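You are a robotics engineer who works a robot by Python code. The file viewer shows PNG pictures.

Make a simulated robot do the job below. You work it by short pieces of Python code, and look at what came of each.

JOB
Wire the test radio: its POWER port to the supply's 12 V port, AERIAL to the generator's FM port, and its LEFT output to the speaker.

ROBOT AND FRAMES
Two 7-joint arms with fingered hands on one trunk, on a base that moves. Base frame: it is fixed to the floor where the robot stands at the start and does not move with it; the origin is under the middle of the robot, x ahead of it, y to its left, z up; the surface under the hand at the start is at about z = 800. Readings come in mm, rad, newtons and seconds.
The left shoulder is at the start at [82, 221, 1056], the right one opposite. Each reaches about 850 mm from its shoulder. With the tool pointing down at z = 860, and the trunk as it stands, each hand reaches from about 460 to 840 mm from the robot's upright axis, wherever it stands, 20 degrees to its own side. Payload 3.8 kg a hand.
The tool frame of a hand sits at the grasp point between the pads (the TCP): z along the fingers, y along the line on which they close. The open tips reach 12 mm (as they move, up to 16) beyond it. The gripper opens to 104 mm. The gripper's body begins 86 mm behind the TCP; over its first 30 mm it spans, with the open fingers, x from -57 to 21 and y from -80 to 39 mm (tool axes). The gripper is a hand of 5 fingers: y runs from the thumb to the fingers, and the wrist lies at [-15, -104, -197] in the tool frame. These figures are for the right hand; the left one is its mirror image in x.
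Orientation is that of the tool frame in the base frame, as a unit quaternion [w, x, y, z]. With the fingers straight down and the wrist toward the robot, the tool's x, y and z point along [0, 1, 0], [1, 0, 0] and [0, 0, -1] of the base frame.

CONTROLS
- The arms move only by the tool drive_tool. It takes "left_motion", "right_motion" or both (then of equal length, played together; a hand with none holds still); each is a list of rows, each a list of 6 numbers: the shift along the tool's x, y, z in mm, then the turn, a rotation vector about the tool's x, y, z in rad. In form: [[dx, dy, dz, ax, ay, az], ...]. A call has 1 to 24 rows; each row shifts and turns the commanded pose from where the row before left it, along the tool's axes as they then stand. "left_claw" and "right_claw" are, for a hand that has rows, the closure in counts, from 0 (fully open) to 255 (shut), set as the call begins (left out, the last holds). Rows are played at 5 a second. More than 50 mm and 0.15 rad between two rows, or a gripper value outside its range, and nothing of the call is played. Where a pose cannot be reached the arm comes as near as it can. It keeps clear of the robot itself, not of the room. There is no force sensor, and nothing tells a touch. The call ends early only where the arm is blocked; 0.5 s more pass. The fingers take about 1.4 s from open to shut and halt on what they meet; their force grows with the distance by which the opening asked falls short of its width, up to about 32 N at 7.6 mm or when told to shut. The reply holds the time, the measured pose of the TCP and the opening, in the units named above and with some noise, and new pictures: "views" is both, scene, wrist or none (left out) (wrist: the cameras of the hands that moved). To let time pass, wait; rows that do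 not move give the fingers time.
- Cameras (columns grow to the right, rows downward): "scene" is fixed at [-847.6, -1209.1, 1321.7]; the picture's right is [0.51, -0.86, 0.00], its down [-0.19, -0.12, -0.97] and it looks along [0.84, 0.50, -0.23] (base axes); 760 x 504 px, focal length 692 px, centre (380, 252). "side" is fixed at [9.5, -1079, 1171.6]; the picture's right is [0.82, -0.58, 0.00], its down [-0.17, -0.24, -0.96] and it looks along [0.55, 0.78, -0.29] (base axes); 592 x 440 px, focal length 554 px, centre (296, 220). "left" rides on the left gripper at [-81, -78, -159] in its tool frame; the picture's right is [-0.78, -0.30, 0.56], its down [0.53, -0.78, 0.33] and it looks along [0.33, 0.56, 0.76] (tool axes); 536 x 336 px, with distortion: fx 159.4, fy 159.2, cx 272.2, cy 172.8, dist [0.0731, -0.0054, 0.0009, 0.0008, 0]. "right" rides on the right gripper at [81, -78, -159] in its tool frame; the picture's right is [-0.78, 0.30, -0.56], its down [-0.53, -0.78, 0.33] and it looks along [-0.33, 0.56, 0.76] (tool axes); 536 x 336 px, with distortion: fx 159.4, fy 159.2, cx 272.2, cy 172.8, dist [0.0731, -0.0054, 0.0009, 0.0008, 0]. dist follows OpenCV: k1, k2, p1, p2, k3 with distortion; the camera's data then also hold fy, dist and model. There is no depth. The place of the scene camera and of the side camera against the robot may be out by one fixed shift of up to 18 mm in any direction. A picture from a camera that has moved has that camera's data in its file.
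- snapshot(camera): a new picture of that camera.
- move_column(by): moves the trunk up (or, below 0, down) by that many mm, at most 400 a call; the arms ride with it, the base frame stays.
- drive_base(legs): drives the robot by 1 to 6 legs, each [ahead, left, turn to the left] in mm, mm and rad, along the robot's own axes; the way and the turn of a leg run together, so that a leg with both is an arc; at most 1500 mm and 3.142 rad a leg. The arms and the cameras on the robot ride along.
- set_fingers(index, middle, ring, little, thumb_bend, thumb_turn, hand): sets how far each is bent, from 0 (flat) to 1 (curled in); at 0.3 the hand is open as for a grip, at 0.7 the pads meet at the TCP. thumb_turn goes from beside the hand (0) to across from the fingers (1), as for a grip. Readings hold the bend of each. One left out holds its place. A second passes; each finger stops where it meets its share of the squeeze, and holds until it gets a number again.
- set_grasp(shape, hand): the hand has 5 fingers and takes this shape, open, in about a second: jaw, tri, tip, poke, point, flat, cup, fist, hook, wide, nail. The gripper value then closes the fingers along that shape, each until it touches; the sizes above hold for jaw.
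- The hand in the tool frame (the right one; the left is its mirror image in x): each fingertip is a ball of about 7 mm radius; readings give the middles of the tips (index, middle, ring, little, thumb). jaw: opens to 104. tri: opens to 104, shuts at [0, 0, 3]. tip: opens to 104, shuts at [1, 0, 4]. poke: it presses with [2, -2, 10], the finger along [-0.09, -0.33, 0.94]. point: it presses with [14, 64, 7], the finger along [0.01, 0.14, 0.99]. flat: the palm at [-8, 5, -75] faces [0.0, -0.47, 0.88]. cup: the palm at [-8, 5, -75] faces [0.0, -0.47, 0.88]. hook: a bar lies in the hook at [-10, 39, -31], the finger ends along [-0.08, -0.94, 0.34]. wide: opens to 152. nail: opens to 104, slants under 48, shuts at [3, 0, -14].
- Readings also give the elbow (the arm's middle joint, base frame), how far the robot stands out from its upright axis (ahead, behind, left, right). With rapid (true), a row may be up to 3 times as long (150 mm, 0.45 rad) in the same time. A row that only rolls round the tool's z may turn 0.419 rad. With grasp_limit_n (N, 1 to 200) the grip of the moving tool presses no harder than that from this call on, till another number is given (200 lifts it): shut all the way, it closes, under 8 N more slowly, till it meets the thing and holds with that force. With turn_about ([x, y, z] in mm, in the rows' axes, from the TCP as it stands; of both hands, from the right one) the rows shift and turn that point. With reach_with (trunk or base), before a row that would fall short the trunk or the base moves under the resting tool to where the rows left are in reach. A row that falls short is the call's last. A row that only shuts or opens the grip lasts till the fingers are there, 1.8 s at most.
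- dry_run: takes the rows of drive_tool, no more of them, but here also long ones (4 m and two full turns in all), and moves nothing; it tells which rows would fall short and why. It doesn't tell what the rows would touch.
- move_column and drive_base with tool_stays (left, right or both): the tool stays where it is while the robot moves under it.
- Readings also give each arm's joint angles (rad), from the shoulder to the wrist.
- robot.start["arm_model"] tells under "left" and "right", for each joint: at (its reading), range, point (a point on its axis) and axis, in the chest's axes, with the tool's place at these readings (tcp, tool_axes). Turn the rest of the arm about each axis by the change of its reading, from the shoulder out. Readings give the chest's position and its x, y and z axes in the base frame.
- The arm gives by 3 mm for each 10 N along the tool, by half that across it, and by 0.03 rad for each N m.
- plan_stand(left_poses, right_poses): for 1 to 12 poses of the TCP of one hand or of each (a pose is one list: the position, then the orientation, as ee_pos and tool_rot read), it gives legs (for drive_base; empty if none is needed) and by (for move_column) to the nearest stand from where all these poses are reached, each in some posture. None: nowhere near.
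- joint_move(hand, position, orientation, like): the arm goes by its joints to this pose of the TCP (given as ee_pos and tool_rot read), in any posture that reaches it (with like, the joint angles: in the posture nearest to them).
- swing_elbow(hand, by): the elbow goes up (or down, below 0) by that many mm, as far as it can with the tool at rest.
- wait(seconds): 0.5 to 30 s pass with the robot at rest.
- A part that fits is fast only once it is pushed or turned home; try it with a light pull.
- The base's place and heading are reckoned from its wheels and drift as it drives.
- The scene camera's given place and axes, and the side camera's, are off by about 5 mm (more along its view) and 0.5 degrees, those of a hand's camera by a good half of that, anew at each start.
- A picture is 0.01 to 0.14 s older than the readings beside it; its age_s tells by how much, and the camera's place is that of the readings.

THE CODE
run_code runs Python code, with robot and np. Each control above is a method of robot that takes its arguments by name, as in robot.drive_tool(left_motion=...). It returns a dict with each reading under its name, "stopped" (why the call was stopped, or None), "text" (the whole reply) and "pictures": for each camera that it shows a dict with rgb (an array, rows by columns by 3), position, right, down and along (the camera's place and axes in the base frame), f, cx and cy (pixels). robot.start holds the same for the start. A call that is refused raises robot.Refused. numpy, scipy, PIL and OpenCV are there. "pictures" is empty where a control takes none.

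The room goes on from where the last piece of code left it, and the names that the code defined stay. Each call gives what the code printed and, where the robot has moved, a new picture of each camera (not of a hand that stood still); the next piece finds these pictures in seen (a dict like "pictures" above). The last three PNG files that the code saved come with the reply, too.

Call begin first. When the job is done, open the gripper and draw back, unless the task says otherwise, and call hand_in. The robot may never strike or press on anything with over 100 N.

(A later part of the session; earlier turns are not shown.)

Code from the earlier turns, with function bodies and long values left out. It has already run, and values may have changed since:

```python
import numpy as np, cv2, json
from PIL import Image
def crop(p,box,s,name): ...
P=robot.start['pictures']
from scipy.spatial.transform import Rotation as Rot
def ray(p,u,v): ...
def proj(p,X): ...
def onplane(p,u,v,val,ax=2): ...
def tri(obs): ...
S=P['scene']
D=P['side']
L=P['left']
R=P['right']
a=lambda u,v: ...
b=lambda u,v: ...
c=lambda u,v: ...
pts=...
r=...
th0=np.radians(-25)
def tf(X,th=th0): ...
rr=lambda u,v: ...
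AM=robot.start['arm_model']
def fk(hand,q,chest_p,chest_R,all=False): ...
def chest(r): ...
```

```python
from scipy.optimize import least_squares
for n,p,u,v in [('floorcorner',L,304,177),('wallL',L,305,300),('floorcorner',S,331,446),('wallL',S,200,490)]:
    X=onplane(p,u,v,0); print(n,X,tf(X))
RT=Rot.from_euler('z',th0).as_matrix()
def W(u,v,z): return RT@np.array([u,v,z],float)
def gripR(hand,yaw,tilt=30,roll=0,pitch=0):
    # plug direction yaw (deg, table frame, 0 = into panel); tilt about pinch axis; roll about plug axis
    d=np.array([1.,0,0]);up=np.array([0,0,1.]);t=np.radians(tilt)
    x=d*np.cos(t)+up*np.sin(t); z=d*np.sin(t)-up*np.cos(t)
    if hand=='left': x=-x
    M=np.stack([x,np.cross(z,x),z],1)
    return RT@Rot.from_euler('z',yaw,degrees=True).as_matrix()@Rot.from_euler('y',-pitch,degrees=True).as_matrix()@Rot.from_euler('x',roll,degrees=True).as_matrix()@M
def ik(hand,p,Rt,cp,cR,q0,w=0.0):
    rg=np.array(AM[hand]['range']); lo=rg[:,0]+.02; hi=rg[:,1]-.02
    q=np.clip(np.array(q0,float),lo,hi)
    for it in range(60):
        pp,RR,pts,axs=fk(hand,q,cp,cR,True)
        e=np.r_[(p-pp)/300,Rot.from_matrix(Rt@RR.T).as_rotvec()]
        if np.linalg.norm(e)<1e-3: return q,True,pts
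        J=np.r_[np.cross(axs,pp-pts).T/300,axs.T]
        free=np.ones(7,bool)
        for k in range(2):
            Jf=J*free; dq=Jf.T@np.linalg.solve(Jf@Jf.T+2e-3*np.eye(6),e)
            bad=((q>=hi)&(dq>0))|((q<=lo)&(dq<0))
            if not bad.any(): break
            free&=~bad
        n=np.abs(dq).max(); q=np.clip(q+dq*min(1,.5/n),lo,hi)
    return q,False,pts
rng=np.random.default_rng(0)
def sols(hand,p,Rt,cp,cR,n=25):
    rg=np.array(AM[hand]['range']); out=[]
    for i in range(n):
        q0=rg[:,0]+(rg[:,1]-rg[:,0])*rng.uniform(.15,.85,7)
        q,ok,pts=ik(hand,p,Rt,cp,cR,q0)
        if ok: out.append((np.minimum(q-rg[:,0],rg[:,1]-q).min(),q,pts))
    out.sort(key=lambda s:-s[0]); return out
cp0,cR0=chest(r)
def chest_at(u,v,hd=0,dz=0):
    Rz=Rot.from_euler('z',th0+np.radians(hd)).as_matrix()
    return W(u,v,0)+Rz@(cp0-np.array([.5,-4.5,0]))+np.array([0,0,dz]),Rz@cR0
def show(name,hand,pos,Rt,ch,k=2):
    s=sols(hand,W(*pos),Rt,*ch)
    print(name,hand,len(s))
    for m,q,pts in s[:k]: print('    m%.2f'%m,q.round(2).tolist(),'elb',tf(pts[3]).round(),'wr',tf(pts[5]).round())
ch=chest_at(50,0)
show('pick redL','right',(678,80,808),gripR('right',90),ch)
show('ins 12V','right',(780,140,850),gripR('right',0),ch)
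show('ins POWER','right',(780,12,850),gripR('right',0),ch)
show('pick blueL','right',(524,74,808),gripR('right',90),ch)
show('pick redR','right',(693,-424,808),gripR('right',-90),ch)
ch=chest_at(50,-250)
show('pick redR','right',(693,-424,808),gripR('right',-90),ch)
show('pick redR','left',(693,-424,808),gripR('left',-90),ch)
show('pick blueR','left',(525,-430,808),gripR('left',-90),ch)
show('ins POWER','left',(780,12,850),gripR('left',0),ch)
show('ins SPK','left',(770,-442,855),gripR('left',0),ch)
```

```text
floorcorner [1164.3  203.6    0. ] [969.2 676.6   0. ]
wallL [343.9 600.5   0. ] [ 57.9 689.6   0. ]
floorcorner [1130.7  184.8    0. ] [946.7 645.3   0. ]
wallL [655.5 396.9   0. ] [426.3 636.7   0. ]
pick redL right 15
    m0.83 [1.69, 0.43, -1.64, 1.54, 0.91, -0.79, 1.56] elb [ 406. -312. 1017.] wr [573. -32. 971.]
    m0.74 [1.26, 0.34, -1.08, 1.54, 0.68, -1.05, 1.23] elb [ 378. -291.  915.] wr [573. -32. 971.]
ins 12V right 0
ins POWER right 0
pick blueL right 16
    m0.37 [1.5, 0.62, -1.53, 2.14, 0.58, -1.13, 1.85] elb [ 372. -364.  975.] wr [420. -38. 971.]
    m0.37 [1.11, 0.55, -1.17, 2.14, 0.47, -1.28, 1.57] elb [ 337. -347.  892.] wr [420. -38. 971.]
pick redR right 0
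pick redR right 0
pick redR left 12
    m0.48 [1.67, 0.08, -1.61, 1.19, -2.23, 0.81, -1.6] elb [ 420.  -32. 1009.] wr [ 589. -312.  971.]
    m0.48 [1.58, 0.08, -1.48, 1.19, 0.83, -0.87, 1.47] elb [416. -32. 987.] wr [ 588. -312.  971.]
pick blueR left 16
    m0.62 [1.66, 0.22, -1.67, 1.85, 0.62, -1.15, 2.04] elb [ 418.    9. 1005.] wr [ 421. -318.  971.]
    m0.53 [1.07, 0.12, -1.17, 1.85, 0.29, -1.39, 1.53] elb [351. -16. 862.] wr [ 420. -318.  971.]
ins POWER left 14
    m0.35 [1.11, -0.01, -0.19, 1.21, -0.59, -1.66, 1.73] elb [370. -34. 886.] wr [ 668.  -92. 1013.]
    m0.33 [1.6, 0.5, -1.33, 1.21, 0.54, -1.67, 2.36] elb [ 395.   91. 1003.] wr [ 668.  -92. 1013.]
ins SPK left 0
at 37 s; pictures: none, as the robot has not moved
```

```python
for bv in [150,250]:
  for dz in [0]:
    ch=chest_at(60,bv,0,dz); print('== base',bv,dz)
    show('pick redL','right',(678,80,808),gripR('right',90),ch,1)
    show('pick whiteL','right',(576,166,808),gripR('right',90),ch,1)
    show('pick blueL','right',(524,74,808),gripR('right',90),ch,1)
    for roll in [0,20,35]:
        show('ins 12V r%d'%roll,'right',(785,140,850),gripR('right',0,30,roll),ch,1)
        show('ins LEFT r%d'%roll,'right',(785,-82,850),gripR('right',0,30,roll),ch,1)
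```

```text
== base 150 0
pick redL right 22
    m0.76 [1.72, 0.86, -1.68, 1.76, 1.08, -0.66, 1.31] elb [ 353. -269. 1030.] wr [574. -32. 971.]
pick whiteL right 23
    m0.42 [1.34, 0.77, -1.32, 2.1, 0.67, -1.04, 1.58] elb [ 347. -250.  955.] wr [472.  54. 971.]
pick blueL right 17
    m0.15 [2.33, 1.03, -2.4, 2.36, -2.54, 0.62, -1.11] elb [ 298. -307. 1117.] wr [420. -38. 971.]
ins 12V r0 right 8
    m0.10 [1.77, -0.3, -1.67, 0.43, -2.32, 1.62, -0.65] elb [ 410.   48. 1038.] wr [ 673.  244. 1013.]
ins LEFT r0 right 9
    m0.38 [1.77, 0.48, -1.61, 1.22, -2.39, 1.63, -0.64] elb [ 412. -177. 1039.] wr [ 673.   22. 1013.]
ins 12V r20 right 15
    m0.42 [1.73, 0.01, -1.44, 0.86, -2.27, 1.58, -0.49] elb [ 432.  -42. 1032.] wr [ 673.  182. 1039.]
ins LEFT r20 right 22
    m0.65 [1.91, 0.62, -1.75, 1.28, -2.01, 1.36, -0.58] elb [ 395. -213. 1070.] wr [ 673.  -40. 1039.]
ins 12V r35 right 19
    m0.59 [1.86, 0.19, -1.68, 1.03, -1.87, 1.31, -0.35] elb [ 433.  -93. 1063.] wr [ 673.  132. 1044.]
ins LEFT r35 right 20
    m0.63 [1.61, 0.7, -1.26, 1.28, -2.07, 1.38, -0.71] elb [ 379. -234. 1013.] wr [ 673.  -90. 1044.]
== base 250 0
pick redL right 20
    m0.77 [1.79, 1.07, -1.76, 1.74, 1.39, -0.55, 0.94] elb [ 306. -209. 1043.] wr [573. -32. 971.]
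pick whiteL right 20
    m0.34 [0.97, 1.01, -0.91, 2.17, -2.32, 0.98, -1.89] elb [ 269. -203.  936.] wr [472.  54. 971.]
pick blueL right 21
    m0.18 [0.83, 1.5, -0.86, 2.33, 1.04, -0.64, 1.18] elb [ 181. -257. 1029.] wr [420. -38. 971.]
ins 12V r0 right 15
    m0.40 [1.91, 0.12, -1.88, 0.98, -2.11, 1.61, -0.5] elb [ 434.   26. 1071.] wr [ 673.  244. 1013.]
ins LEFT r0 right 20
    m0.34 [1.33, 0.57, -0.88, 1.27, 0.24, -1.67, 2.1] elb [ 377. -107.  950.] wr [ 673.   22. 1013.]
ins 12V r20 right 13
    m0.37 [1.61, 0.31, -1.25, 1.15, 0.73, -1.64, 2.55] elb [ 423.  -28. 1002.] wr [ 673.  182. 1039.]
ins LEFT r20 right 20
    m0.61 [1.66, 0.79, -1.36, 1.25, 0.94, -1.4, 2.3] elb [ 365. -154. 1025.] wr [ 673.  -40. 1039.]
ins 12V r35 right 12
    m0.56 [1.64, 0.45, -1.31, 1.22, -2.14, 1.45, -0.52] elb [ 413.  -68. 1012.] wr [ 673.  132. 1044.]
ins LEFT r35 right 23
    m0.75 [1.71, 0.85, -1.42, 1.19, 1.25, -1.25, 2.25] elb [ 353. -168. 1036.] wr [ 673.  -90. 1044.]
at 37 s; pictures: none, as the robot has not moved
```

```python
r=robot.drive_base(legs=[[0,0,th0],[38,154,0]])
print(r['text'])
def q2R(q): return Rot.from_quat([q[1],q[2],q[3],q[0]]).as_matrix()
def R2q(M):
    x,y,z,w=Rot.from_matrix(M).as_quat(); return [float(w),float(x),float(y),float(z)]
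ST={'r':r}
def upd(r):
    ST['r']=r
    if r.get('stopped'): print('STOPPED:',r['stopped'])
    return r
def pose(hand,r=None):
    r=r or ST['r']; return np.array(r[hand+'_ee_pos'],float),q2R(r[hand+'_tool_rot'])
CMD={}
def sync(hand): CMD[hand]=pose(hand)
def mkrows(p0,R0,p1,R1,step=30,ast=.12,n=None):
    rv=Rot.from_matrix(R0.T@R1).as_rotvec()
    n=n or max(1,int(np.ceil(max(np.linalg.norm(p1-p0)/step,np.linalg.norm(rv)/ast))))
    rows=[];Rc=R0
    for i in range(n):
        rows.append([float(x) for x in np.r_[Rc.T@(p1-p0)/n,rv/n]]); Rc=Rc@Rot.from_rotvec(rv/n).as_matrix()
    return rows
def mv(hand,p=None,Rt=None,step=30,ast=.12,claw=None,dry=False,**kw):
    p0,R0=CMD[hand]; p=p0 if p is None else np.array(p,float); Rt=R0 if Rt is None else Rt
    rows=mkrows(p0,R0,p,Rt,step,ast)
    if dry:
        t=robot.dry_run(**{hand+'_motion':rows if len(rows)<=24 else mkrows(p0,R0,p,Rt,n=24)})['text']; print(t.split('\n')[0] if 'every row' in t else t); return
    for i in range(0,len(rows),24):
        a_={hand+'_motion':rows[i:i+24]}
        if claw is not None and i==0: a_[hand+'_claw']=int(claw)
        r=upd(robot.drive_tool(**a_,**kw))
        if r['stopped'] or 'short' in r['text']:
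            print(r['text']); sync(hand); return r
    CMD[hand]=(p,Rt); return r
def jm(hand,p,Rt,like=None):
    kw={} if like is None else {'like':[float(x) for x in like]}
    r=upd(robot.joint_move(hand=hand,position=[float(x) for x in p],orientation=R2q(Rt),**kw)); CMD[hand]=(np.array(p,float),Rt); return r
def stat(hand):
    p,Rm=pose(hand); r=ST['r']
    print(hand,'T',tf(p),'err',RT.T@(p-CMD[hand][0]),'rot',np.degrees(RT.T@Rot.from_matrix(Rm@CMD[hand][1].T).as_rotvec()).round(2).tolist(),'open',r[hand+'_opening'],'q',r[hand+'_joint angles'],'elb',tf(r[hand+'_elbow']))
def snap(cam):
    r=robot.snapshot(camera=cam); p=r['pictures'][cam]; p=dict(p); p['cam']=cam
    if 'left_ee_pos' in r: ST['r']=r
    p['r']={k:v for k,v in ST['r'].items() if k not in('pictures','text')}
    return p
sync('left');sync('right');stat('left');stat('right')
print(robot.snapshot(camera='left')['text'])
```

```text
clock: 42.1
left_ee_pos: [581.1, -98.7, 1148.1]
left_tool_rot: [-0.001, 0.842, 0.54, -0.001]
left_opening: 103.6
left_shape: jaw
left_bend: [0.3, 0.3, 0.3, 0.3, 0.3, 0.97]
left_fingertips: [[-5.8, 58.1, 2.7], [11.0, 58.6, 3.8], [27.3, 59.2, 0.0], [43.4, 56.8, -19.0], [-0.4, -59.0, 1.9]]
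left_joint angles: [2.054, 0.202, -0.953, 1.48, 1.068, -2.011, 1.033]
left_elbow: [532.3, 209.6, 1138.0]
right_ee_pos: [217.1, -420.6, 1147.6]
right_tool_rot: [0.0, 0.841, 0.54, -0.002]
right_opening: 96.5
right_shape: nail
right_bend: [0.31, 0.93, 0.95, 0.96, 0.33, 0.97]
right_fingertips: [[-0.2, 58.4, 2.5], [-8.6, -3.9, -46.9], [-25.1, -7.5, -55.1], [-36.3, -8.7, -62.7], [-0.1, -58.5, 2.1]]
right_joint angles: [-0.209, 1.468, 1.56, 1.916, 1.684, -2.011, 0.267]
right_elbow: [-42.4, -376.3, 1056.9]
trunk travel left (down, up): [-144.0, 312.0]
robot x, y, heading: [101.0, 130.0, -0.427]
stands out: [608.0, 375.0, 362.0, 571.0]
chest position: [140.8, 109.3, 1066.0]
chest axes: [[0.8795, -0.4037, -0.2521], [0.4169, 0.909, -0.0011], [0.2296, -0.1041, 0.9677]]
left T [ 568.4  156.1 1148.1] err [0. 0. 0.] rot [0.0, 0.0, 0.0] open 103.6 q [2.054, 0.202, -0.953, 1.48, 1.068, -2.011, 1.033] elb [ 393.8  414.9 1138. ]
right T [ 374.5 -289.4 1147.6] err [0. 0. 0.] rot [0.0, 0.0, 0.0] open 96.5 q [-0.209, 1.468, 1.56, 1.916, 1.684, -2.011, 0.267] elb [ 120.6 -359.  1056.9]
taken
at 42 s; pictures: scene, right, left, side
```

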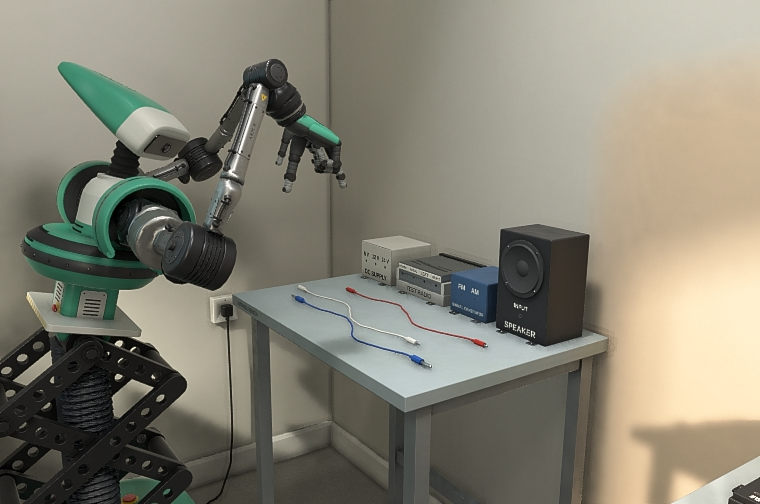

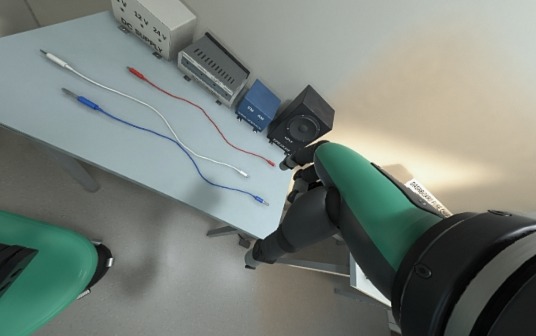

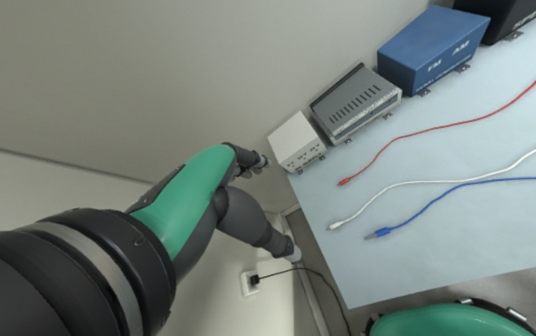

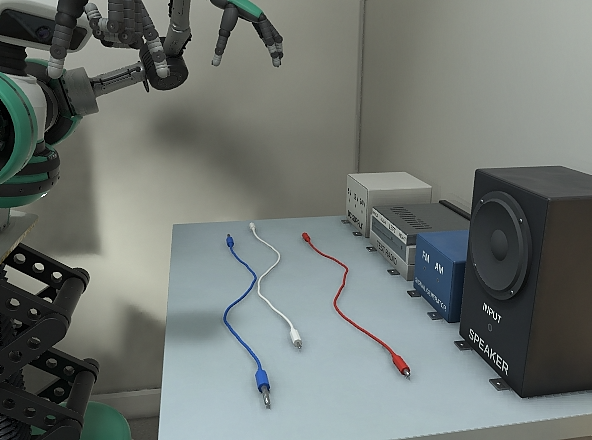

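```python
BOX={'table':([410,-535,760],[955,238,800]),'supply':([797,68,800],[905,214,906]),'radio':([800,-160,800],[935,46,888]),'gen':([784,-340,800],[885,-222,902]),
 'spk':([778,-522,800],[925,-364,1042]),'wall':([955,-2000,0],[1200,2000,3000]),'wallL':([-2000,640,0],[2000,900,3000])}
def hand_spheres(hand,shape='tip'):
    s=[]
    for z in(-95,-115):
        for x in(-38,-15,4): 
            for y in (-45,-15,15): s.append((x,y if z>-100 else y-20,z,24))
    for t in np.linspace(0,1,4): s.append((-15,-55-49*t,-130-67*t,44))
    s+=[(81,-78,-159,22),(88,-90,-175,22),(50,-85,-165,18)]
    for x in(-44,-25,-8,8): s+=[(x,30,-72,16),(x,30,-45,13),(x,5,-42,13)]
    s+=[(0,-40,-70,24),(0,-35,-45,18)]
    if shape=='tip': s+=[(0,-33,-22,13),(0,-20,2,9),(2,35,-20,11),(0,20,3,9)]
    elif shape=='open': s+=[(0,-55,-25,14),(0,-59,2,10),(2,55,-25,12),(0,59,3,10)]
    elif shape=='fist': s+=[(5,-25,-28,16),(5,10,-28,16)]
    s=np.array(s,float)
    if hand=='left': s[:,0]*=-1
    return s
def body_spheres(hand,q,ch,shape='tip'):
    p,Rt,pts,axs=fk(hand,q,*ch,True); s=hand_spheres(hand,shape)
    C=[p+s[:,:3]@Rt.T]; rad=[s[:,3]]
    t=np.linspace(0,1,7)[:,None]
    C+=[pts[3]+(pts[5]-pts[3])*t,pts[1]+(pts[3]-pts[1])*t[3:6]]; rad+=[np.array([85,60,50,42,42,42,45.]),np.array([60,55,65.])]
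    return np.concatenate(C),np.concatenate(rad)
def clear_env(C,rad):
    Ct=C@RT; best=(1e9,None,None)
    for k,(lo,hi) in BOX.items():
        d=np.linalg.norm(np.maximum(np.maximum(np.array(lo)-Ct,Ct-np.array(hi)),0),axis=1)-rad
        i=d.argmin()
        if d[i]<best[0]: best=(float(d[i]),k,int(i))
    return best
def clear_pair(A,B): return float((np.linalg.norm(A[0][:,None]-B[0][None],axis=2)-A[1][:,None]-B[1][None]).min())
def other(h): return 'left' if h=='right' else 'right'
def curq(h): return np.array(ST['r'][h+'_joint angles'])
def check_joint_path(hand,q1,shape='tip',q0=None,verbose=False):
    ch=chest(ST['r']); q0=curq(hand) if q0 is None else q0; O=body_spheres(other(hand),curq(other(hand)),ch,'open'); m=[1e9,1e9]
    for t in np.linspace(0,1,15):
        q=q0+(q1-q0)*t; Bs=body_spheres(hand,q,ch,shape); e=clear_env(*Bs); o=clear_pair(Bs,O); m=[min(m[0],e[0]),min(m[1],o)]
        if verbose: print(round(t,2),tf(fk(hand,q,*ch)[0]),e,round(o))
    return m
ch=chest(ST['r'])
pR=W(560,-200,1080);RR_=gripR('right',70)
q,ok,pts=ik('right',pR,RR_,*ch,[1.7,0.9,-1.6,1.7,1.0,-0.9,1.3]);print(q.round(2).tolist(),ok,tf(pts[3]))
print(check_joint_path('right',q,verbose=True))
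```

```text
[2.07, 1.55, -1.26, 1.89, 1.65, -1.3, 0.92] True [ 154.  -353.3 1074. ]
0.0 [ 375.2 -289.5 1148.1] (299.6132234795584, 'table', 43) 288
0.07 [ 393.4 -280.2 1143.8] (294.63656116880435, 'table', 43) 276
0.14 [ 410.9 -270.5 1139.9] (290.5129548727073, 'table', 43) 264
0.21 [ 427.7 -260.6 1136.1] (287.28974620712233, 'table', 43) 252
0.29 [ 443.5 -250.8 1132.5] (284.9705806228753, 'table', 43) 240
0.36 [ 458.5 -241.4 1128.8] (283.51679988952134, 'table', 43) 230
0.43 [ 472.6 -232.7 1125. ] (282.85161908195875, 'table', 43) 220
0.5 [ 485.8 -224.8 1120.8] (282.8665662972314, 'table', 43) 212
0.57 [ 498.3 -218.  1116.3] (280.368767238596, 'spk', 26) 206
0.64 [ 510.1 -212.3 1111.4] (270.3978211582115, 'spk', 26) 201
0.71 [ 521.2 -207.8 1106.1] (260.79681828298305, 'spk', 26) 199
0.79 [ 531.6 -204.5 1100.3] (251.47884642118606, 'spk', 26) 198
0.86 [ 541.6 -202.2 1094. ] (242.4111989424357, 'spk', 26) 200
0.93 [ 551.  -200.7 1087.2] (233.61768194680727, 'spk', 26) 203
1.0 [ 560. -200. 1080.] (225.17573565558737, 'spk', 26) 209
[225.17573565558737, 198.05009522567175]
at 42 s; pictures: none, as the robot has not moved
```

```python
upd(robot.set_grasp(shape='tip',hand='right'));upd(robot.set_grasp(shape='tip',hand='left'))
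r=jm('right',pR,RR_,q); stat('right')
mv('right',claw=170); mv('left',claw=170)
pr=snap('right');pl=snap('left')
# nominal camera mounts from the given data
MOUNT={}
for h,p in(('right',pr),('left',pl)):
    tp,tR=pose(h); Rc=np.stack([p['right'],p['down'],p['along']],1)
    MOUNT[h]=(tR.T@(p['position']-tp),tR.T@Rc); print(h,MOUNT[h][0],MOUNT[h][1].T.round(4).tolist())
print(pr['r'].keys())
```

```text
right T [ 559.  -201.7 1080. ] err [-1.  -1.7  0. ] rot [0.07, -0.09, 0.04] open 96.5 q [1.194, 1.517, -0.394, 1.899, 1.604, -1.312, 0.922] elb [ 154.3 -355.3 1073. ]
right [  84.8  -75.8 -159. ] [[-0.7749, 0.2955, -0.5587], [-0.5344, -0.7783, 0.3296], [-0.3375, 0.554, 0.761]]
left [ -80.   -79.  -160.7] [[-0.7759, -0.2946, 0.5578], [0.5338, -0.778, 0.3316], [0.3362, 0.5551, 0.7609]]
dict_keys(['stopped', 'clock', 'left_ee_pos', 'left_tool_rot', 'left_opening', 'left_shape', 'left_bend', 'left_fingertips', 'left_joint angles', 'left_elbow', 'right_ee_pos', 'right_tool_rot', 'right_opening', 'right_shape', 'right_bend', 'right_fingertips', 'right_joint angles', 'right_elbow', "left joints allow a turn about the tool's z of", 'trunk travel left (down, up)', 'robot x, y, heading', 'stands out', 'chest position', 'chest axes'])
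at 56 s; pictures: scene, right, left, side
```

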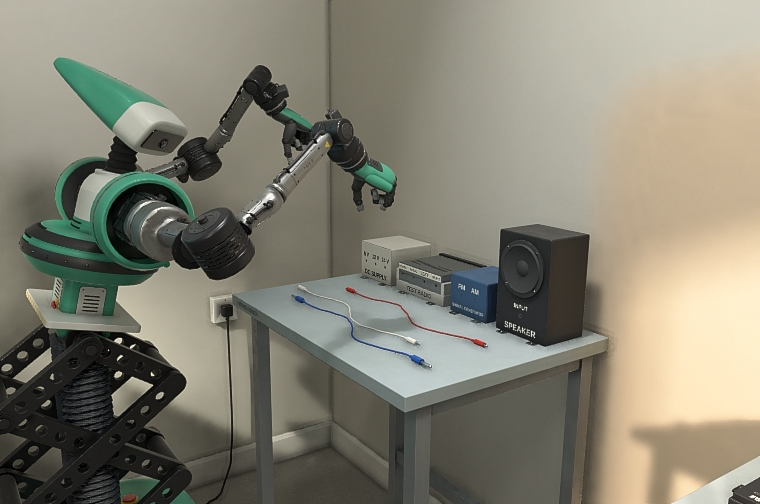

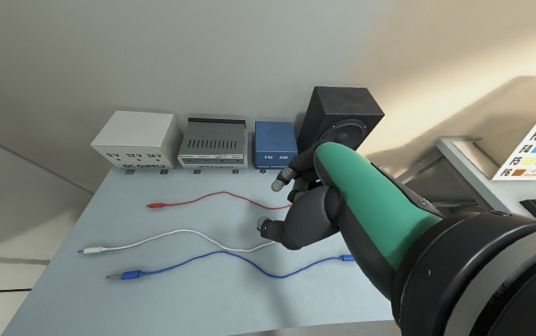

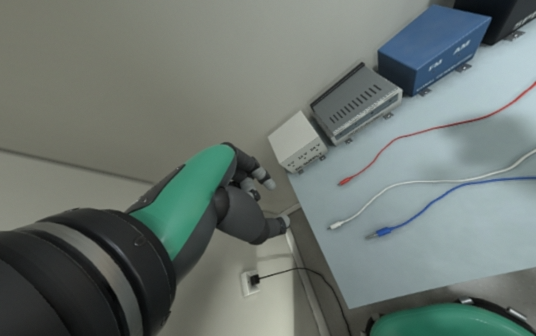

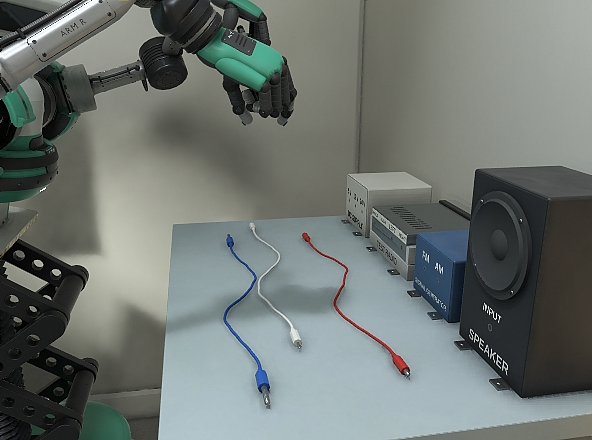

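```python
def mount_of(p,h):
    tp,tR=pose(h,p['r']); Rc=np.stack([p['right'],p['down'],p['along']],1)
    return tR.T@(p['position']-tp),tR.T@Rc
for i in range(3):
    for h in('right','left'):
        p=snap(h); m=mount_of(p,h); print(h,p['position'],p['r'][h+'_ee_pos'],m[0],p['r']['robot x, y, heading'],p['r']['clock'],fk(h,p['r'][h+'_joint angles'],*chest(p['r']))[0])
    upd(robot.wait(seconds=0.5))
print(robot.snapshot(camera='left').keys())
for h in('right','left'):
    p=dict(P[h]);p['r']=robot.start; m=mount_of(p,h);print(h,m[0],m[1].T.round(4).tolist())
    p=dict(seen[h]);p['r']=ST['r']; m=mount_of(p,h);print(h,m[0],m[1].T.round(4).tolist())
print({k:v for k,v in seen['side'].items() if k!='rgb'})
```

```text
right [ 363.2 -369.8 1260.1] [421.4, -419.0, 1080.1] [  84.8  -75.8 -159. ] [100.7, 129.6, -0.428] 56.1 [ 422.2 -417.7 1079.7]
left [ 475.4 -140.4 1310.3] [580.7, -100.8, 1149.6] [ -80.   -79.  -160.7] [100.7, 129.6, -0.428] 56.1 [ 580.2  -99.3 1148.1]
right [ 363.2 -369.9 1260.1] [421.4, -419.0, 1080.0] [  84.8  -75.7 -159.1] [100.7, 129.6, -0.428] 56.6 [ 422.2 -417.7 1079.7]
left [ 475.3 -140.4 1310.4] [580.7, -100.8, 1149.7] [ -80.1  -79.1 -160.7] [100.7, 129.6, -0.428] 56.6 [ 580.2  -99.3 1148.1]
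right [ 363.2 -369.9 1260.1] [421.4, -419.0, 1080.1] [  84.8  -75.7 -159. ] [100.7, 129.6, -0.428] 57.1 [ 422.2 -417.7 1079.7]
left [ 475.4 -140.4 1310.4] [580.7, -100.8, 1149.7] [ -80.   -79.  -160.7] [100.7, 129.6, -0.428] 57.1 [ 580.2  -99.3 1148.2]
dict_keys(['stopped', 'text', 'taken', 'pictures'])
right [  79.4  -76.5 -159.5] [[-0.7753, 0.2957, -0.5582], [-0.5351, -0.777, 0.3314], [-0.3358, 0.5556, 0.7606]]
right [  84.8  -75.8 -159. ] [[-0.7749, 0.2955, -0.5587], [-0.5344, -0.7783, 0.3296], [-0.3375, 0.554, 0.761]]
left [ -80.8  -76.5 -159.5] [[-0.7769, -0.2946, 0.5565], [0.5334, -0.7776, 0.3332], [0.3346, 0.5556, 0.7612]]
left [ -80.   -79.1 -160.6] [[-0.7759, -0.2946, 0.5578], [0.5338, -0.778, 0.3316], [0.3362, 0.5551, 0.7609]]
{'position': array([    9.6, -1079.1,  1171.6]), 'right': array([ 0.8, -0.6,  0. ]), 'down': array([-0.2, -0.2, -1. ]), 'along': array([ 0.6,  0.8, -0.3]), 'f': 554.4, 'cx': 296.0, 'cy': 220.0, 'age_s': 0.095}
at 58 s; pictures: scene, side
```

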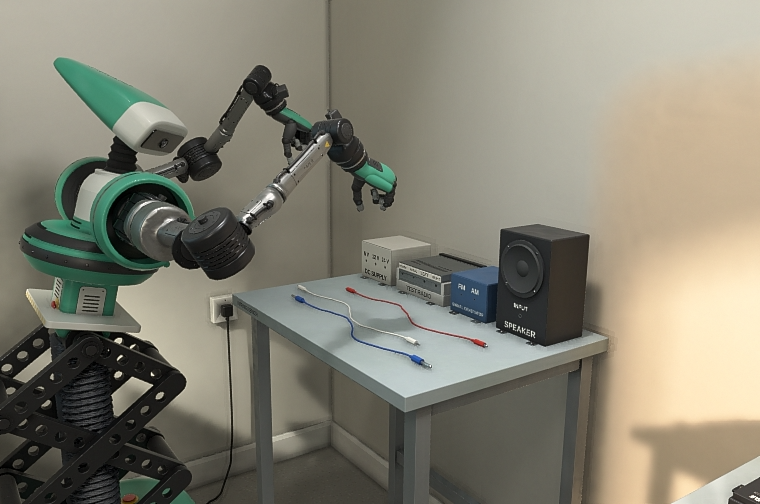

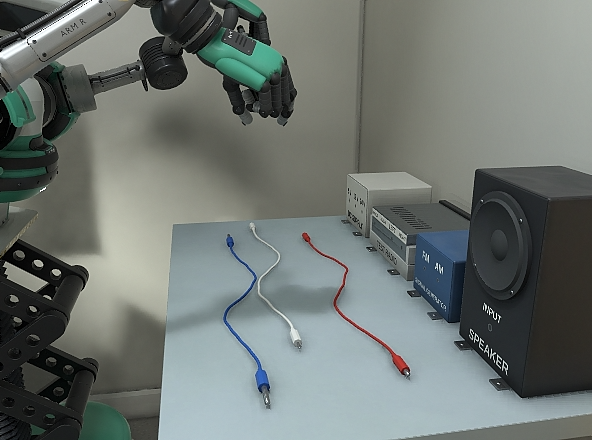

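```python
MN={'right':(np.array([81.,-78,-159]),MOUNT['right'][1]),'left':(np.array([-81.,-78,-159]),MOUNT['left'][1])}
def campred(hand,p,Rt):
    Rc=Rt@MN[hand][1]; return {'position':p+Rt@MN[hand][0],'right':Rc[:,0],'down':Rc[:,1],'along':Rc[:,2],'f':159.4,'fy':159.2,'cx':272.2,'cy':172.8,'dist':[0.0731,-0.0054,0.0009,0.0008,0]}
def free_px(hand,uv,m=25):
    u,v=uv
    if not(m<u<536-m and m<v<336-m): return False
    if hand=='left': u=544-u
    return u<245 or v<125
def visible(hand,cam,X,m=25):
    X=np.atleast_2d(X); d=X-cam['position']
    if ((d@cam['along'])/np.linalg.norm(d,axis=1)<0.5).any(): return False
    return all(free_px(hand,uv,m) for uv in np.atleast_2d(proj(cam,X)))
QREF={'right':np.array([1.6,.7,-1.4,1.5,1.0,-1.1,1.5]),'left':np.array([1.6,.7,-1.4,1.5,1.0,-1.1,1.5])}
def seg_clear(A,B,sph):
    C,rad=sph; d=B-A; t=np.clip((C-A)@d/(d@d),0,1); return (np.linalg.norm(C-(A+t[:,None]*d),axis=1)-rad).min()
def find_view(hand,targets,cpos_fn,n=400,clr=25,O=None,ch=None,shape='tip',k=1,los=None,pairclr=30,mmin=0.2):
    ch=ch or chest(ST['r']); O=O if O is not None else body_spheres(other(hand),curq(other(hand)),ch,'tip')
    targets=np.atleast_2d(targets); cen=targets.mean(0); hs=hand_spheres(hand,shape); out=[]; tries=0;nik=0
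    while nik<n and tries<n*60:
        tries+=1
        cpos,cost=cpos_fn()
        d=cen-cpos; d/=np.linalg.norm(d)
        dc=np.array([rng.uniform(-1.3,1.3),rng.uniform(-.85,.85),1]); dc/=np.linalg.norm(dc)
        R1=Rot.align_vectors([d],[dc])[0].as_matrix(); Rc=Rot.from_rotvec(d*rng.uniform(-np.pi,np.pi)).as_matrix()@R1
        Rt=Rc@MN[hand][1].T; p=cpos-Rt@MN[hand][0]
        C=p+hs[:,:3]@Rt.T
        if clear_env(C,hs[:,3])[0]<clr: continue
        if clear_pair((C,hs[:,3]),O)<pairclr: continue
        if not visible(hand,campred(hand,p,Rt),targets): continue
        if los is not None and min(seg_clear(cpos,t,los) for t in targets)<2: continue
        nik+=1
        q,ok,pts=ik(hand,p,Rt,*ch,QREF[hand])
        if not ok: continue
        rg=np.array(AM[hand]['range']); m=np.minimum(q-rg[:,0],rg[:,1]-q).min()
        if m<mmin: continue
        Bs=body_spheres(hand,q,ch,shape)
        if clear_env(*Bs)[0]<clr or clear_pair(Bs,O)<pairclr: continue
        out.append((cost+10*np.linalg.norm(q-QREF[hand]),p,Rt,q,cpos))
    out.sort(key=lambda s:s[0]); return out[:k]
def near(c,sd=15):
    c=W(*c)
    def f():
        e=rng.normal(0,sd,3); return c+e,np.linalg.norm(e)*.3
    return f
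import time
# park left first (plan only)
qLpark,ok,pts=ik('left',W(480,400,1080),gripR('left',-45),*chest(ST['r']),curq('left')); print(qLpark.round(2).tolist(),ok,tf(pts[3]),check_joint_path('left',qLpark))
Opark=body_spheres('left',qLpark,chest(ST['r']))
T12=W(798,141,852);TP=W(802,12,850);TA=W(802,-35,850);TL=W(803,-82,850)
VR=[]
t=time.time()
for c_,tg in [((660,130,920),[T12,TP]),((690,20,900),[TP,TA]),((690,-60,900),[TA,TL]),((640,-120,930),[T12,TL]),((620,200,950),[T12,TL]),((700,100,890),[T12]),((600,0,1020),[T12,TL])]:
    s=find_view('right',tg,near(c_),n=60,O=Opark)
    if s: VR.append(s[0]); print(c_,round(s[0][0]),tf(s[0][1]),tf(s[0][4]),s[0][3].round(2).tolist())
    else: print(c_,None)
print(time.time()-t)
```

```text
[1.7, 1.34, -0.73, 2.41, 1.33, -1.78, 1.86] True [ 199.2  658.1 1076. ] [-85.0, 207.35470367154795]
(660, 130, 920) 16 [818.6  26.  967.9] [664.  134.9 921.4] [1.99, 0.3, -1.99, 1.29, 0.24, -1.18, 0.7]
(690, 20, 900) 16 [ 804.8 -124.3  951.4] [681.9  19.1 903.7] [1.93, 0.61, -1.99, 1.43, 0.01, -1.25, 1.02]
(690, -60, 900) 16 [ 853.2 -145.9  963.7] [689.9 -58.8 903.1] [1.85, 0.75, -1.87, 1.32, -0.27, -0.72, 0.96]
(640, -120, 930) 25 [827.7 -59.  978.6] [ 645.1 -108.8  932.7] [1.99, 0.85, -1.91, 1.42, 0.16, -0.07, 0.05]
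(620, 200, 950) 14 [768.6  78.1 943.4] [614.6 197.3 942.9] [1.95, 0.33, -1.87, 1.48, 0.3, -1.31, 0.96]
(700, 100, 890) 19 [851.   15.1 949.6] [689.  110.1 898.1] [1.86, 0.42, -1.94, 1.26, -0.19, -0.98, 1.21]
(600, 0, 1020) 10 [680.4 -17.3 836.4] [ 597.5   -7.2 1012.4] [1.47, 1.04, -1.38, 1.86, 0.73, -0.85, 1.78]
10.63713264465332
at 58 s; pictures: none, as the robot has not moved
```

```python
def path_clear(hand,p0,R0,p1,R1,shape='tip',n=12):
    hs=hand_spheres(hand,shape); O=body_spheres(other(hand),curq(other(hand)),chest(ST['r']),'tip'); rv=Rot.from_matrix(R0.T@R1).as_rotvec(); e=1e9;o=1e9
    for t in np.linspace(0,1,n):
        Rt=R0@Rot.from_rotvec(rv*t).as_matrix(); C=p0+(p1-p0)*t+hs[:,:3]@Rt.T
        e=min(e,clear_env(C,hs[:,3])[0]); o=min(o,clear_pair((C,hs[:,3]),O))
    return e,o
def safe_mv(hand,p,Rt,clr=18,pc=15,**kw):
    p0,R0=CMD[hand]; e,o=path_clear(hand,p0,R0,p,Rt)
    if e>=clr and o>=pc: return mv(hand,p,Rt,**kw)
    for off in [(-40,0,30),(-70,0,50),(0,0,80),(-100,0,80),(-120,0,20)]:
        o_=W(*off); a1=p0+o_;a2=p+o_
        c=[path_clear(hand,p0,R0,a1,R0),path_clear(hand,a1,R0,a2,Rt),path_clear(hand,a2,Rt,p,Rt)]
        if min(x[0] for x in c)>=clr and min(x[1] for x in c)>=pc:
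            mv(hand,a1,R0,**kw);mv(hand,a2,Rt,**kw);return mv(hand,p,Rt,**kw)
    raise RuntimeError('no safe path %s %s'%(e,o))
def shot(cam,n=3):
    ps=[snap(cam) for i in range(n)]; p=ps[-1]; p['rgbf']=np.mean([x['rgb'].astype(np.float32) for x in ps],0); p['rgb']=p['rgbf'].round().astype(np.uint8); return p
sync('left')
mv('left',W(560,230,1170),None); stat('left')
VIEWS=[]
for i in [6,4,0,5,1,2,3]:
    _,p,Rt,q,cp=VR[i]
    r=safe_mv('right',p,Rt); upd(robot.wait(seconds=.5)); stat('right')
    s=shot('right'); VIEWS.append(s); m=mount_of(s,'right'); print('   mount',m[0],'fk',RT.T@(fk('right',curq('right'),*chest(ST['r']))[0]-pose('right')[0]))
def sheet(ims,name,cols=2,s=1.4):
    w=int(536*s);h=int(336*s); im=Image.new('RGB',(w*cols,h*((len(ims)+cols-1)//cols)))
    for i,x in enumerate(ims): im.paste(Image.fromarray(x['rgb']).resize((w,h),Image.LANCZOS),(w*(i%cols),h*(i//cols)))
    im.save(name)
sheet(VIEWS[:4],'a.png');sheet(VIEWS[4:],'b.png')
```

```text
left T [ 558.6  233.4 1170.1] err [-1.4  3.4  0.1] rot [0.0, 0.0, 0.0] open 33.2 q [2.224, 0.497, -1.121, 1.59, 1.351, -1.897, 1.007] elb [ 358.4  493.2 1170.7]
right T [679.1 -17.1 836.8] err [-1.3  0.3  0.4] rot [-0.01, -0.04, 0.11] open 35.2 q [1.0, 0.909, -0.771, 1.887, 0.663, -1.051, 1.518] elb [ 268.3 -282.2  928.9]
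   mount [  82.4  -75.  -159.5] fk [-0.6 -0.5  0.8]
right T [767.6  77.6 944.9] err [-1.  -0.5  1.5] rot [-0.04, -0.03, -0.17] open 35.2 q [1.616, 0.363, -1.4, 1.499, 0.016, -1.377, 0.641] elb [ 397.8 -139.4 1003.9]
   mount [  81.5  -75.6 -158.8] fk [-0.2  0.6 -0.6]
right T [817.9  25.7 968.6] err [-0.7 -0.4  0.7] rot [0.1, -0.29, -0.23] open 35.2 q [1.703, 0.365, -1.52, 1.314, -0.037, -1.229, 0.412] elb [ 400.5 -139.3 1025.8]
   mount [  80.6  -75.9 -158.4] fk [-0.7  0.7 -0.9]
right T [850.5  15.1 948.8] err [-0.5  0.  -0.8] rot [-0.25, 0.11, 0.04] open 35.2 q [1.599, 0.473, -1.491, 1.297, -0.351, -0.932, 0.909] elb [ 386.7 -170.7  996.1]
   mount [  78.9  -75.7 -158.7] fk [-1.4  1.6  0.6]
right T [ 804.1 -124.3  953.1] err [-0.7 -0.   1.7] rot [-0.1, -0.07, -0.04] open 35.2 q [1.604, 0.675, -1.473, 1.463, -0.216, -1.241, 0.735] elb [ 364.3 -223.4 1006.4]
   mount [  83.2  -75.2 -159.7] fk [-0.9  1.9  0.1]
right T [ 852.  -143.8  964.2] err [-1.2  2.1  0.5] rot [-0.16, 0.14, -0.26] open 35.2 q [1.644, 0.791, -1.499, 1.356, -0.271, -0.693, 0.691] elb [ 343.6 -248.2 1015. ]
   mount [  81.5  -76.6 -158.1] fk [-0.7 -1.5  0.5]
right T [828.1 -58.5 980.6] err [0.5 0.5 2. ] rot [-0.02, 0.04, -0.08] open 35.2 q [2.072, 0.855, -1.986, 1.442, -0.024, -0.073, 0.288] elb [ 325.3 -264.1 1097. ]
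   mount [  79.8  -78.4 -156.5] fk [-2.3 -0.5 -0. ]
at 76 s; pictures: scene, right, left, side, a.png, b.png
```

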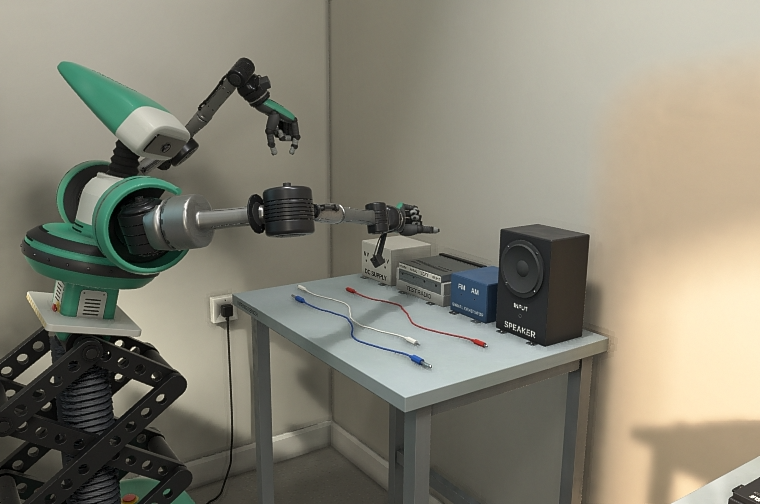

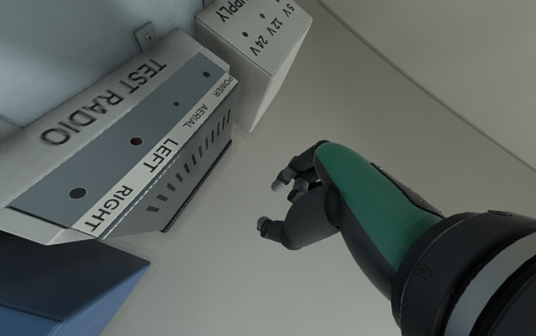

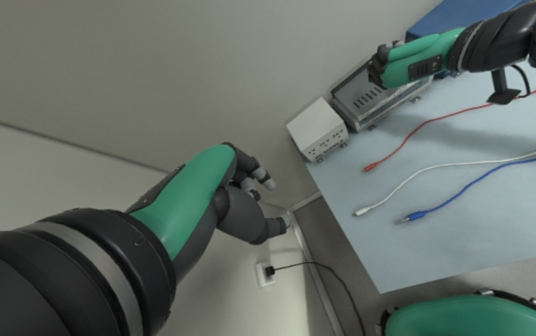

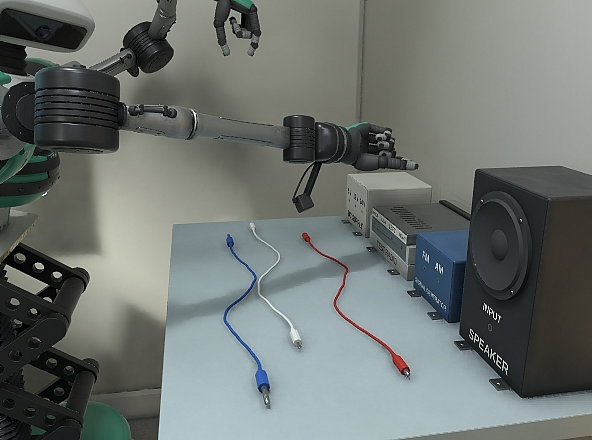

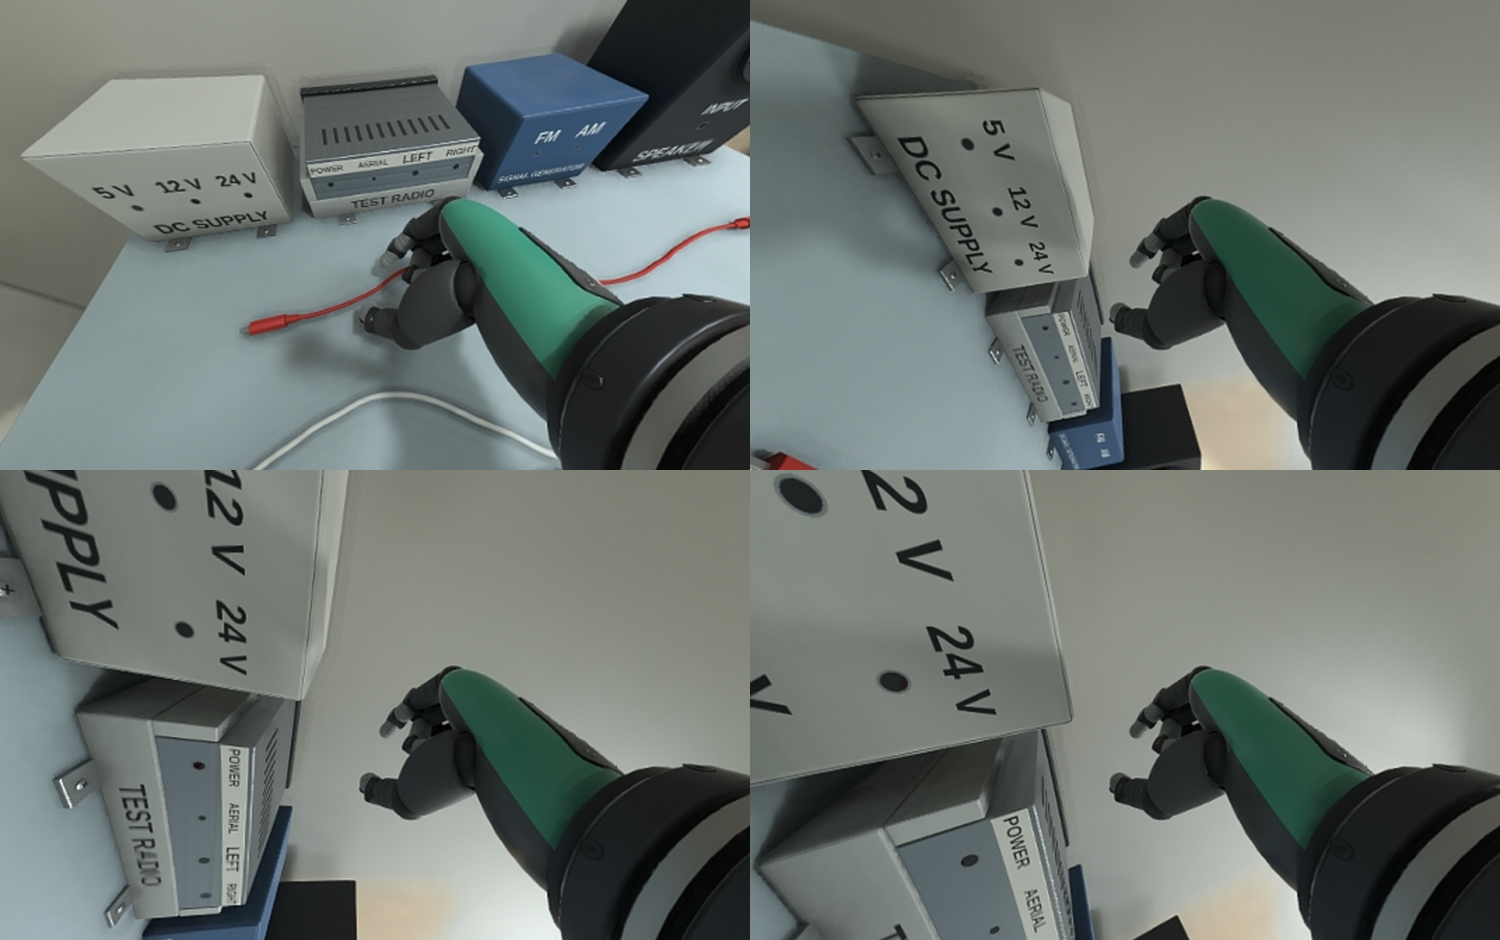

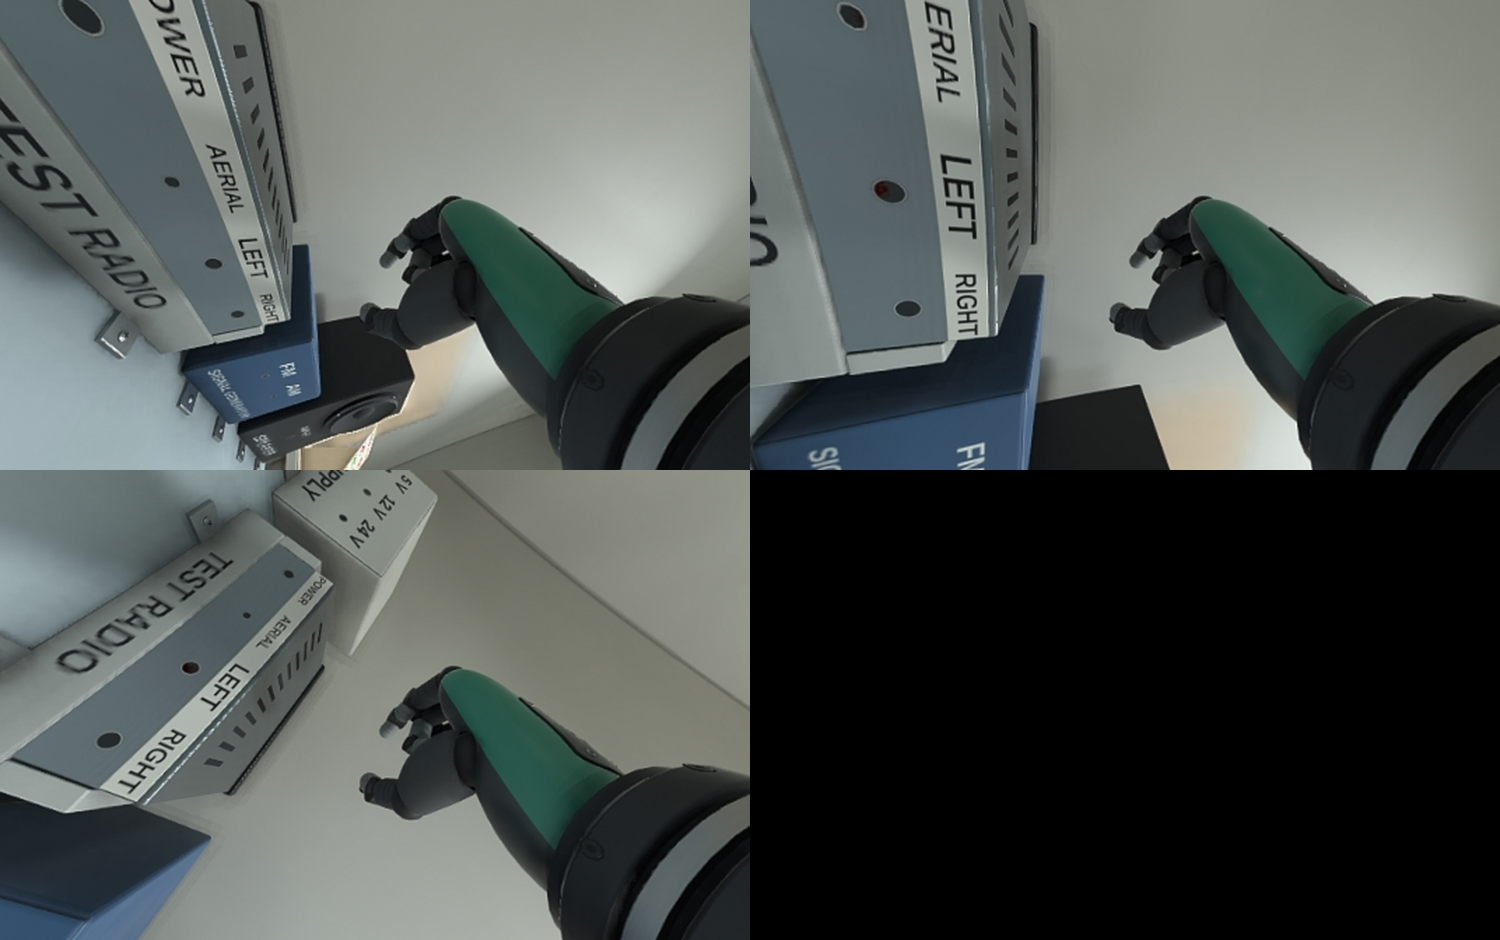

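```python
EU,EV,EZ=RT[:,0],RT[:,1],RT[:,2]
def rectify(p,c,e1,e2,hw,hh,res=.25,interp=cv2.INTER_CUBIC):
    xs=np.arange(-hw,hw+1e-6,res);ys=np.arange(-hh,hh+1e-6,res);X,Y=np.meshgrid(xs,ys)
    Pw=c+X[...,None]*e1+Y[...,None]*e2
    uv=proj(p,Pw.reshape(-1,3)).reshape(X.shape+(2,)).astype(np.float32)
    behind=((Pw-p['position'])@p['along'])/np.linalg.norm(Pw-p['position'],axis=-1)<0.42; uv[behind]=-10
    src=p.get('rgbf',p['rgb'].astype(np.float32))
    return cv2.remap(src,uv[...,0],uv[...,1],interp,borderValue=(255,0,255))
PORT0={'5V':(797,188,852),'12V':(798,141,852),'24V':(799,95,852),'POWER':(802,12,850),'AERIAL':(802,-35,850),'LEFT':(803,-82,850),'RIGHT':(803,-129,850)}
rows=[]
for v_ in VIEWS:
    rows.append(np.concatenate([rectify(v_,W(*c_),-EV,-EZ,24,20,.25) for c_ in PORT0.values()],1))
Image.fromarray(np.clip(np.concatenate(rows,0),0,255).astype(np.uint8)).save('a.png')
```

```text
at 76 s; pictures: a.png
```

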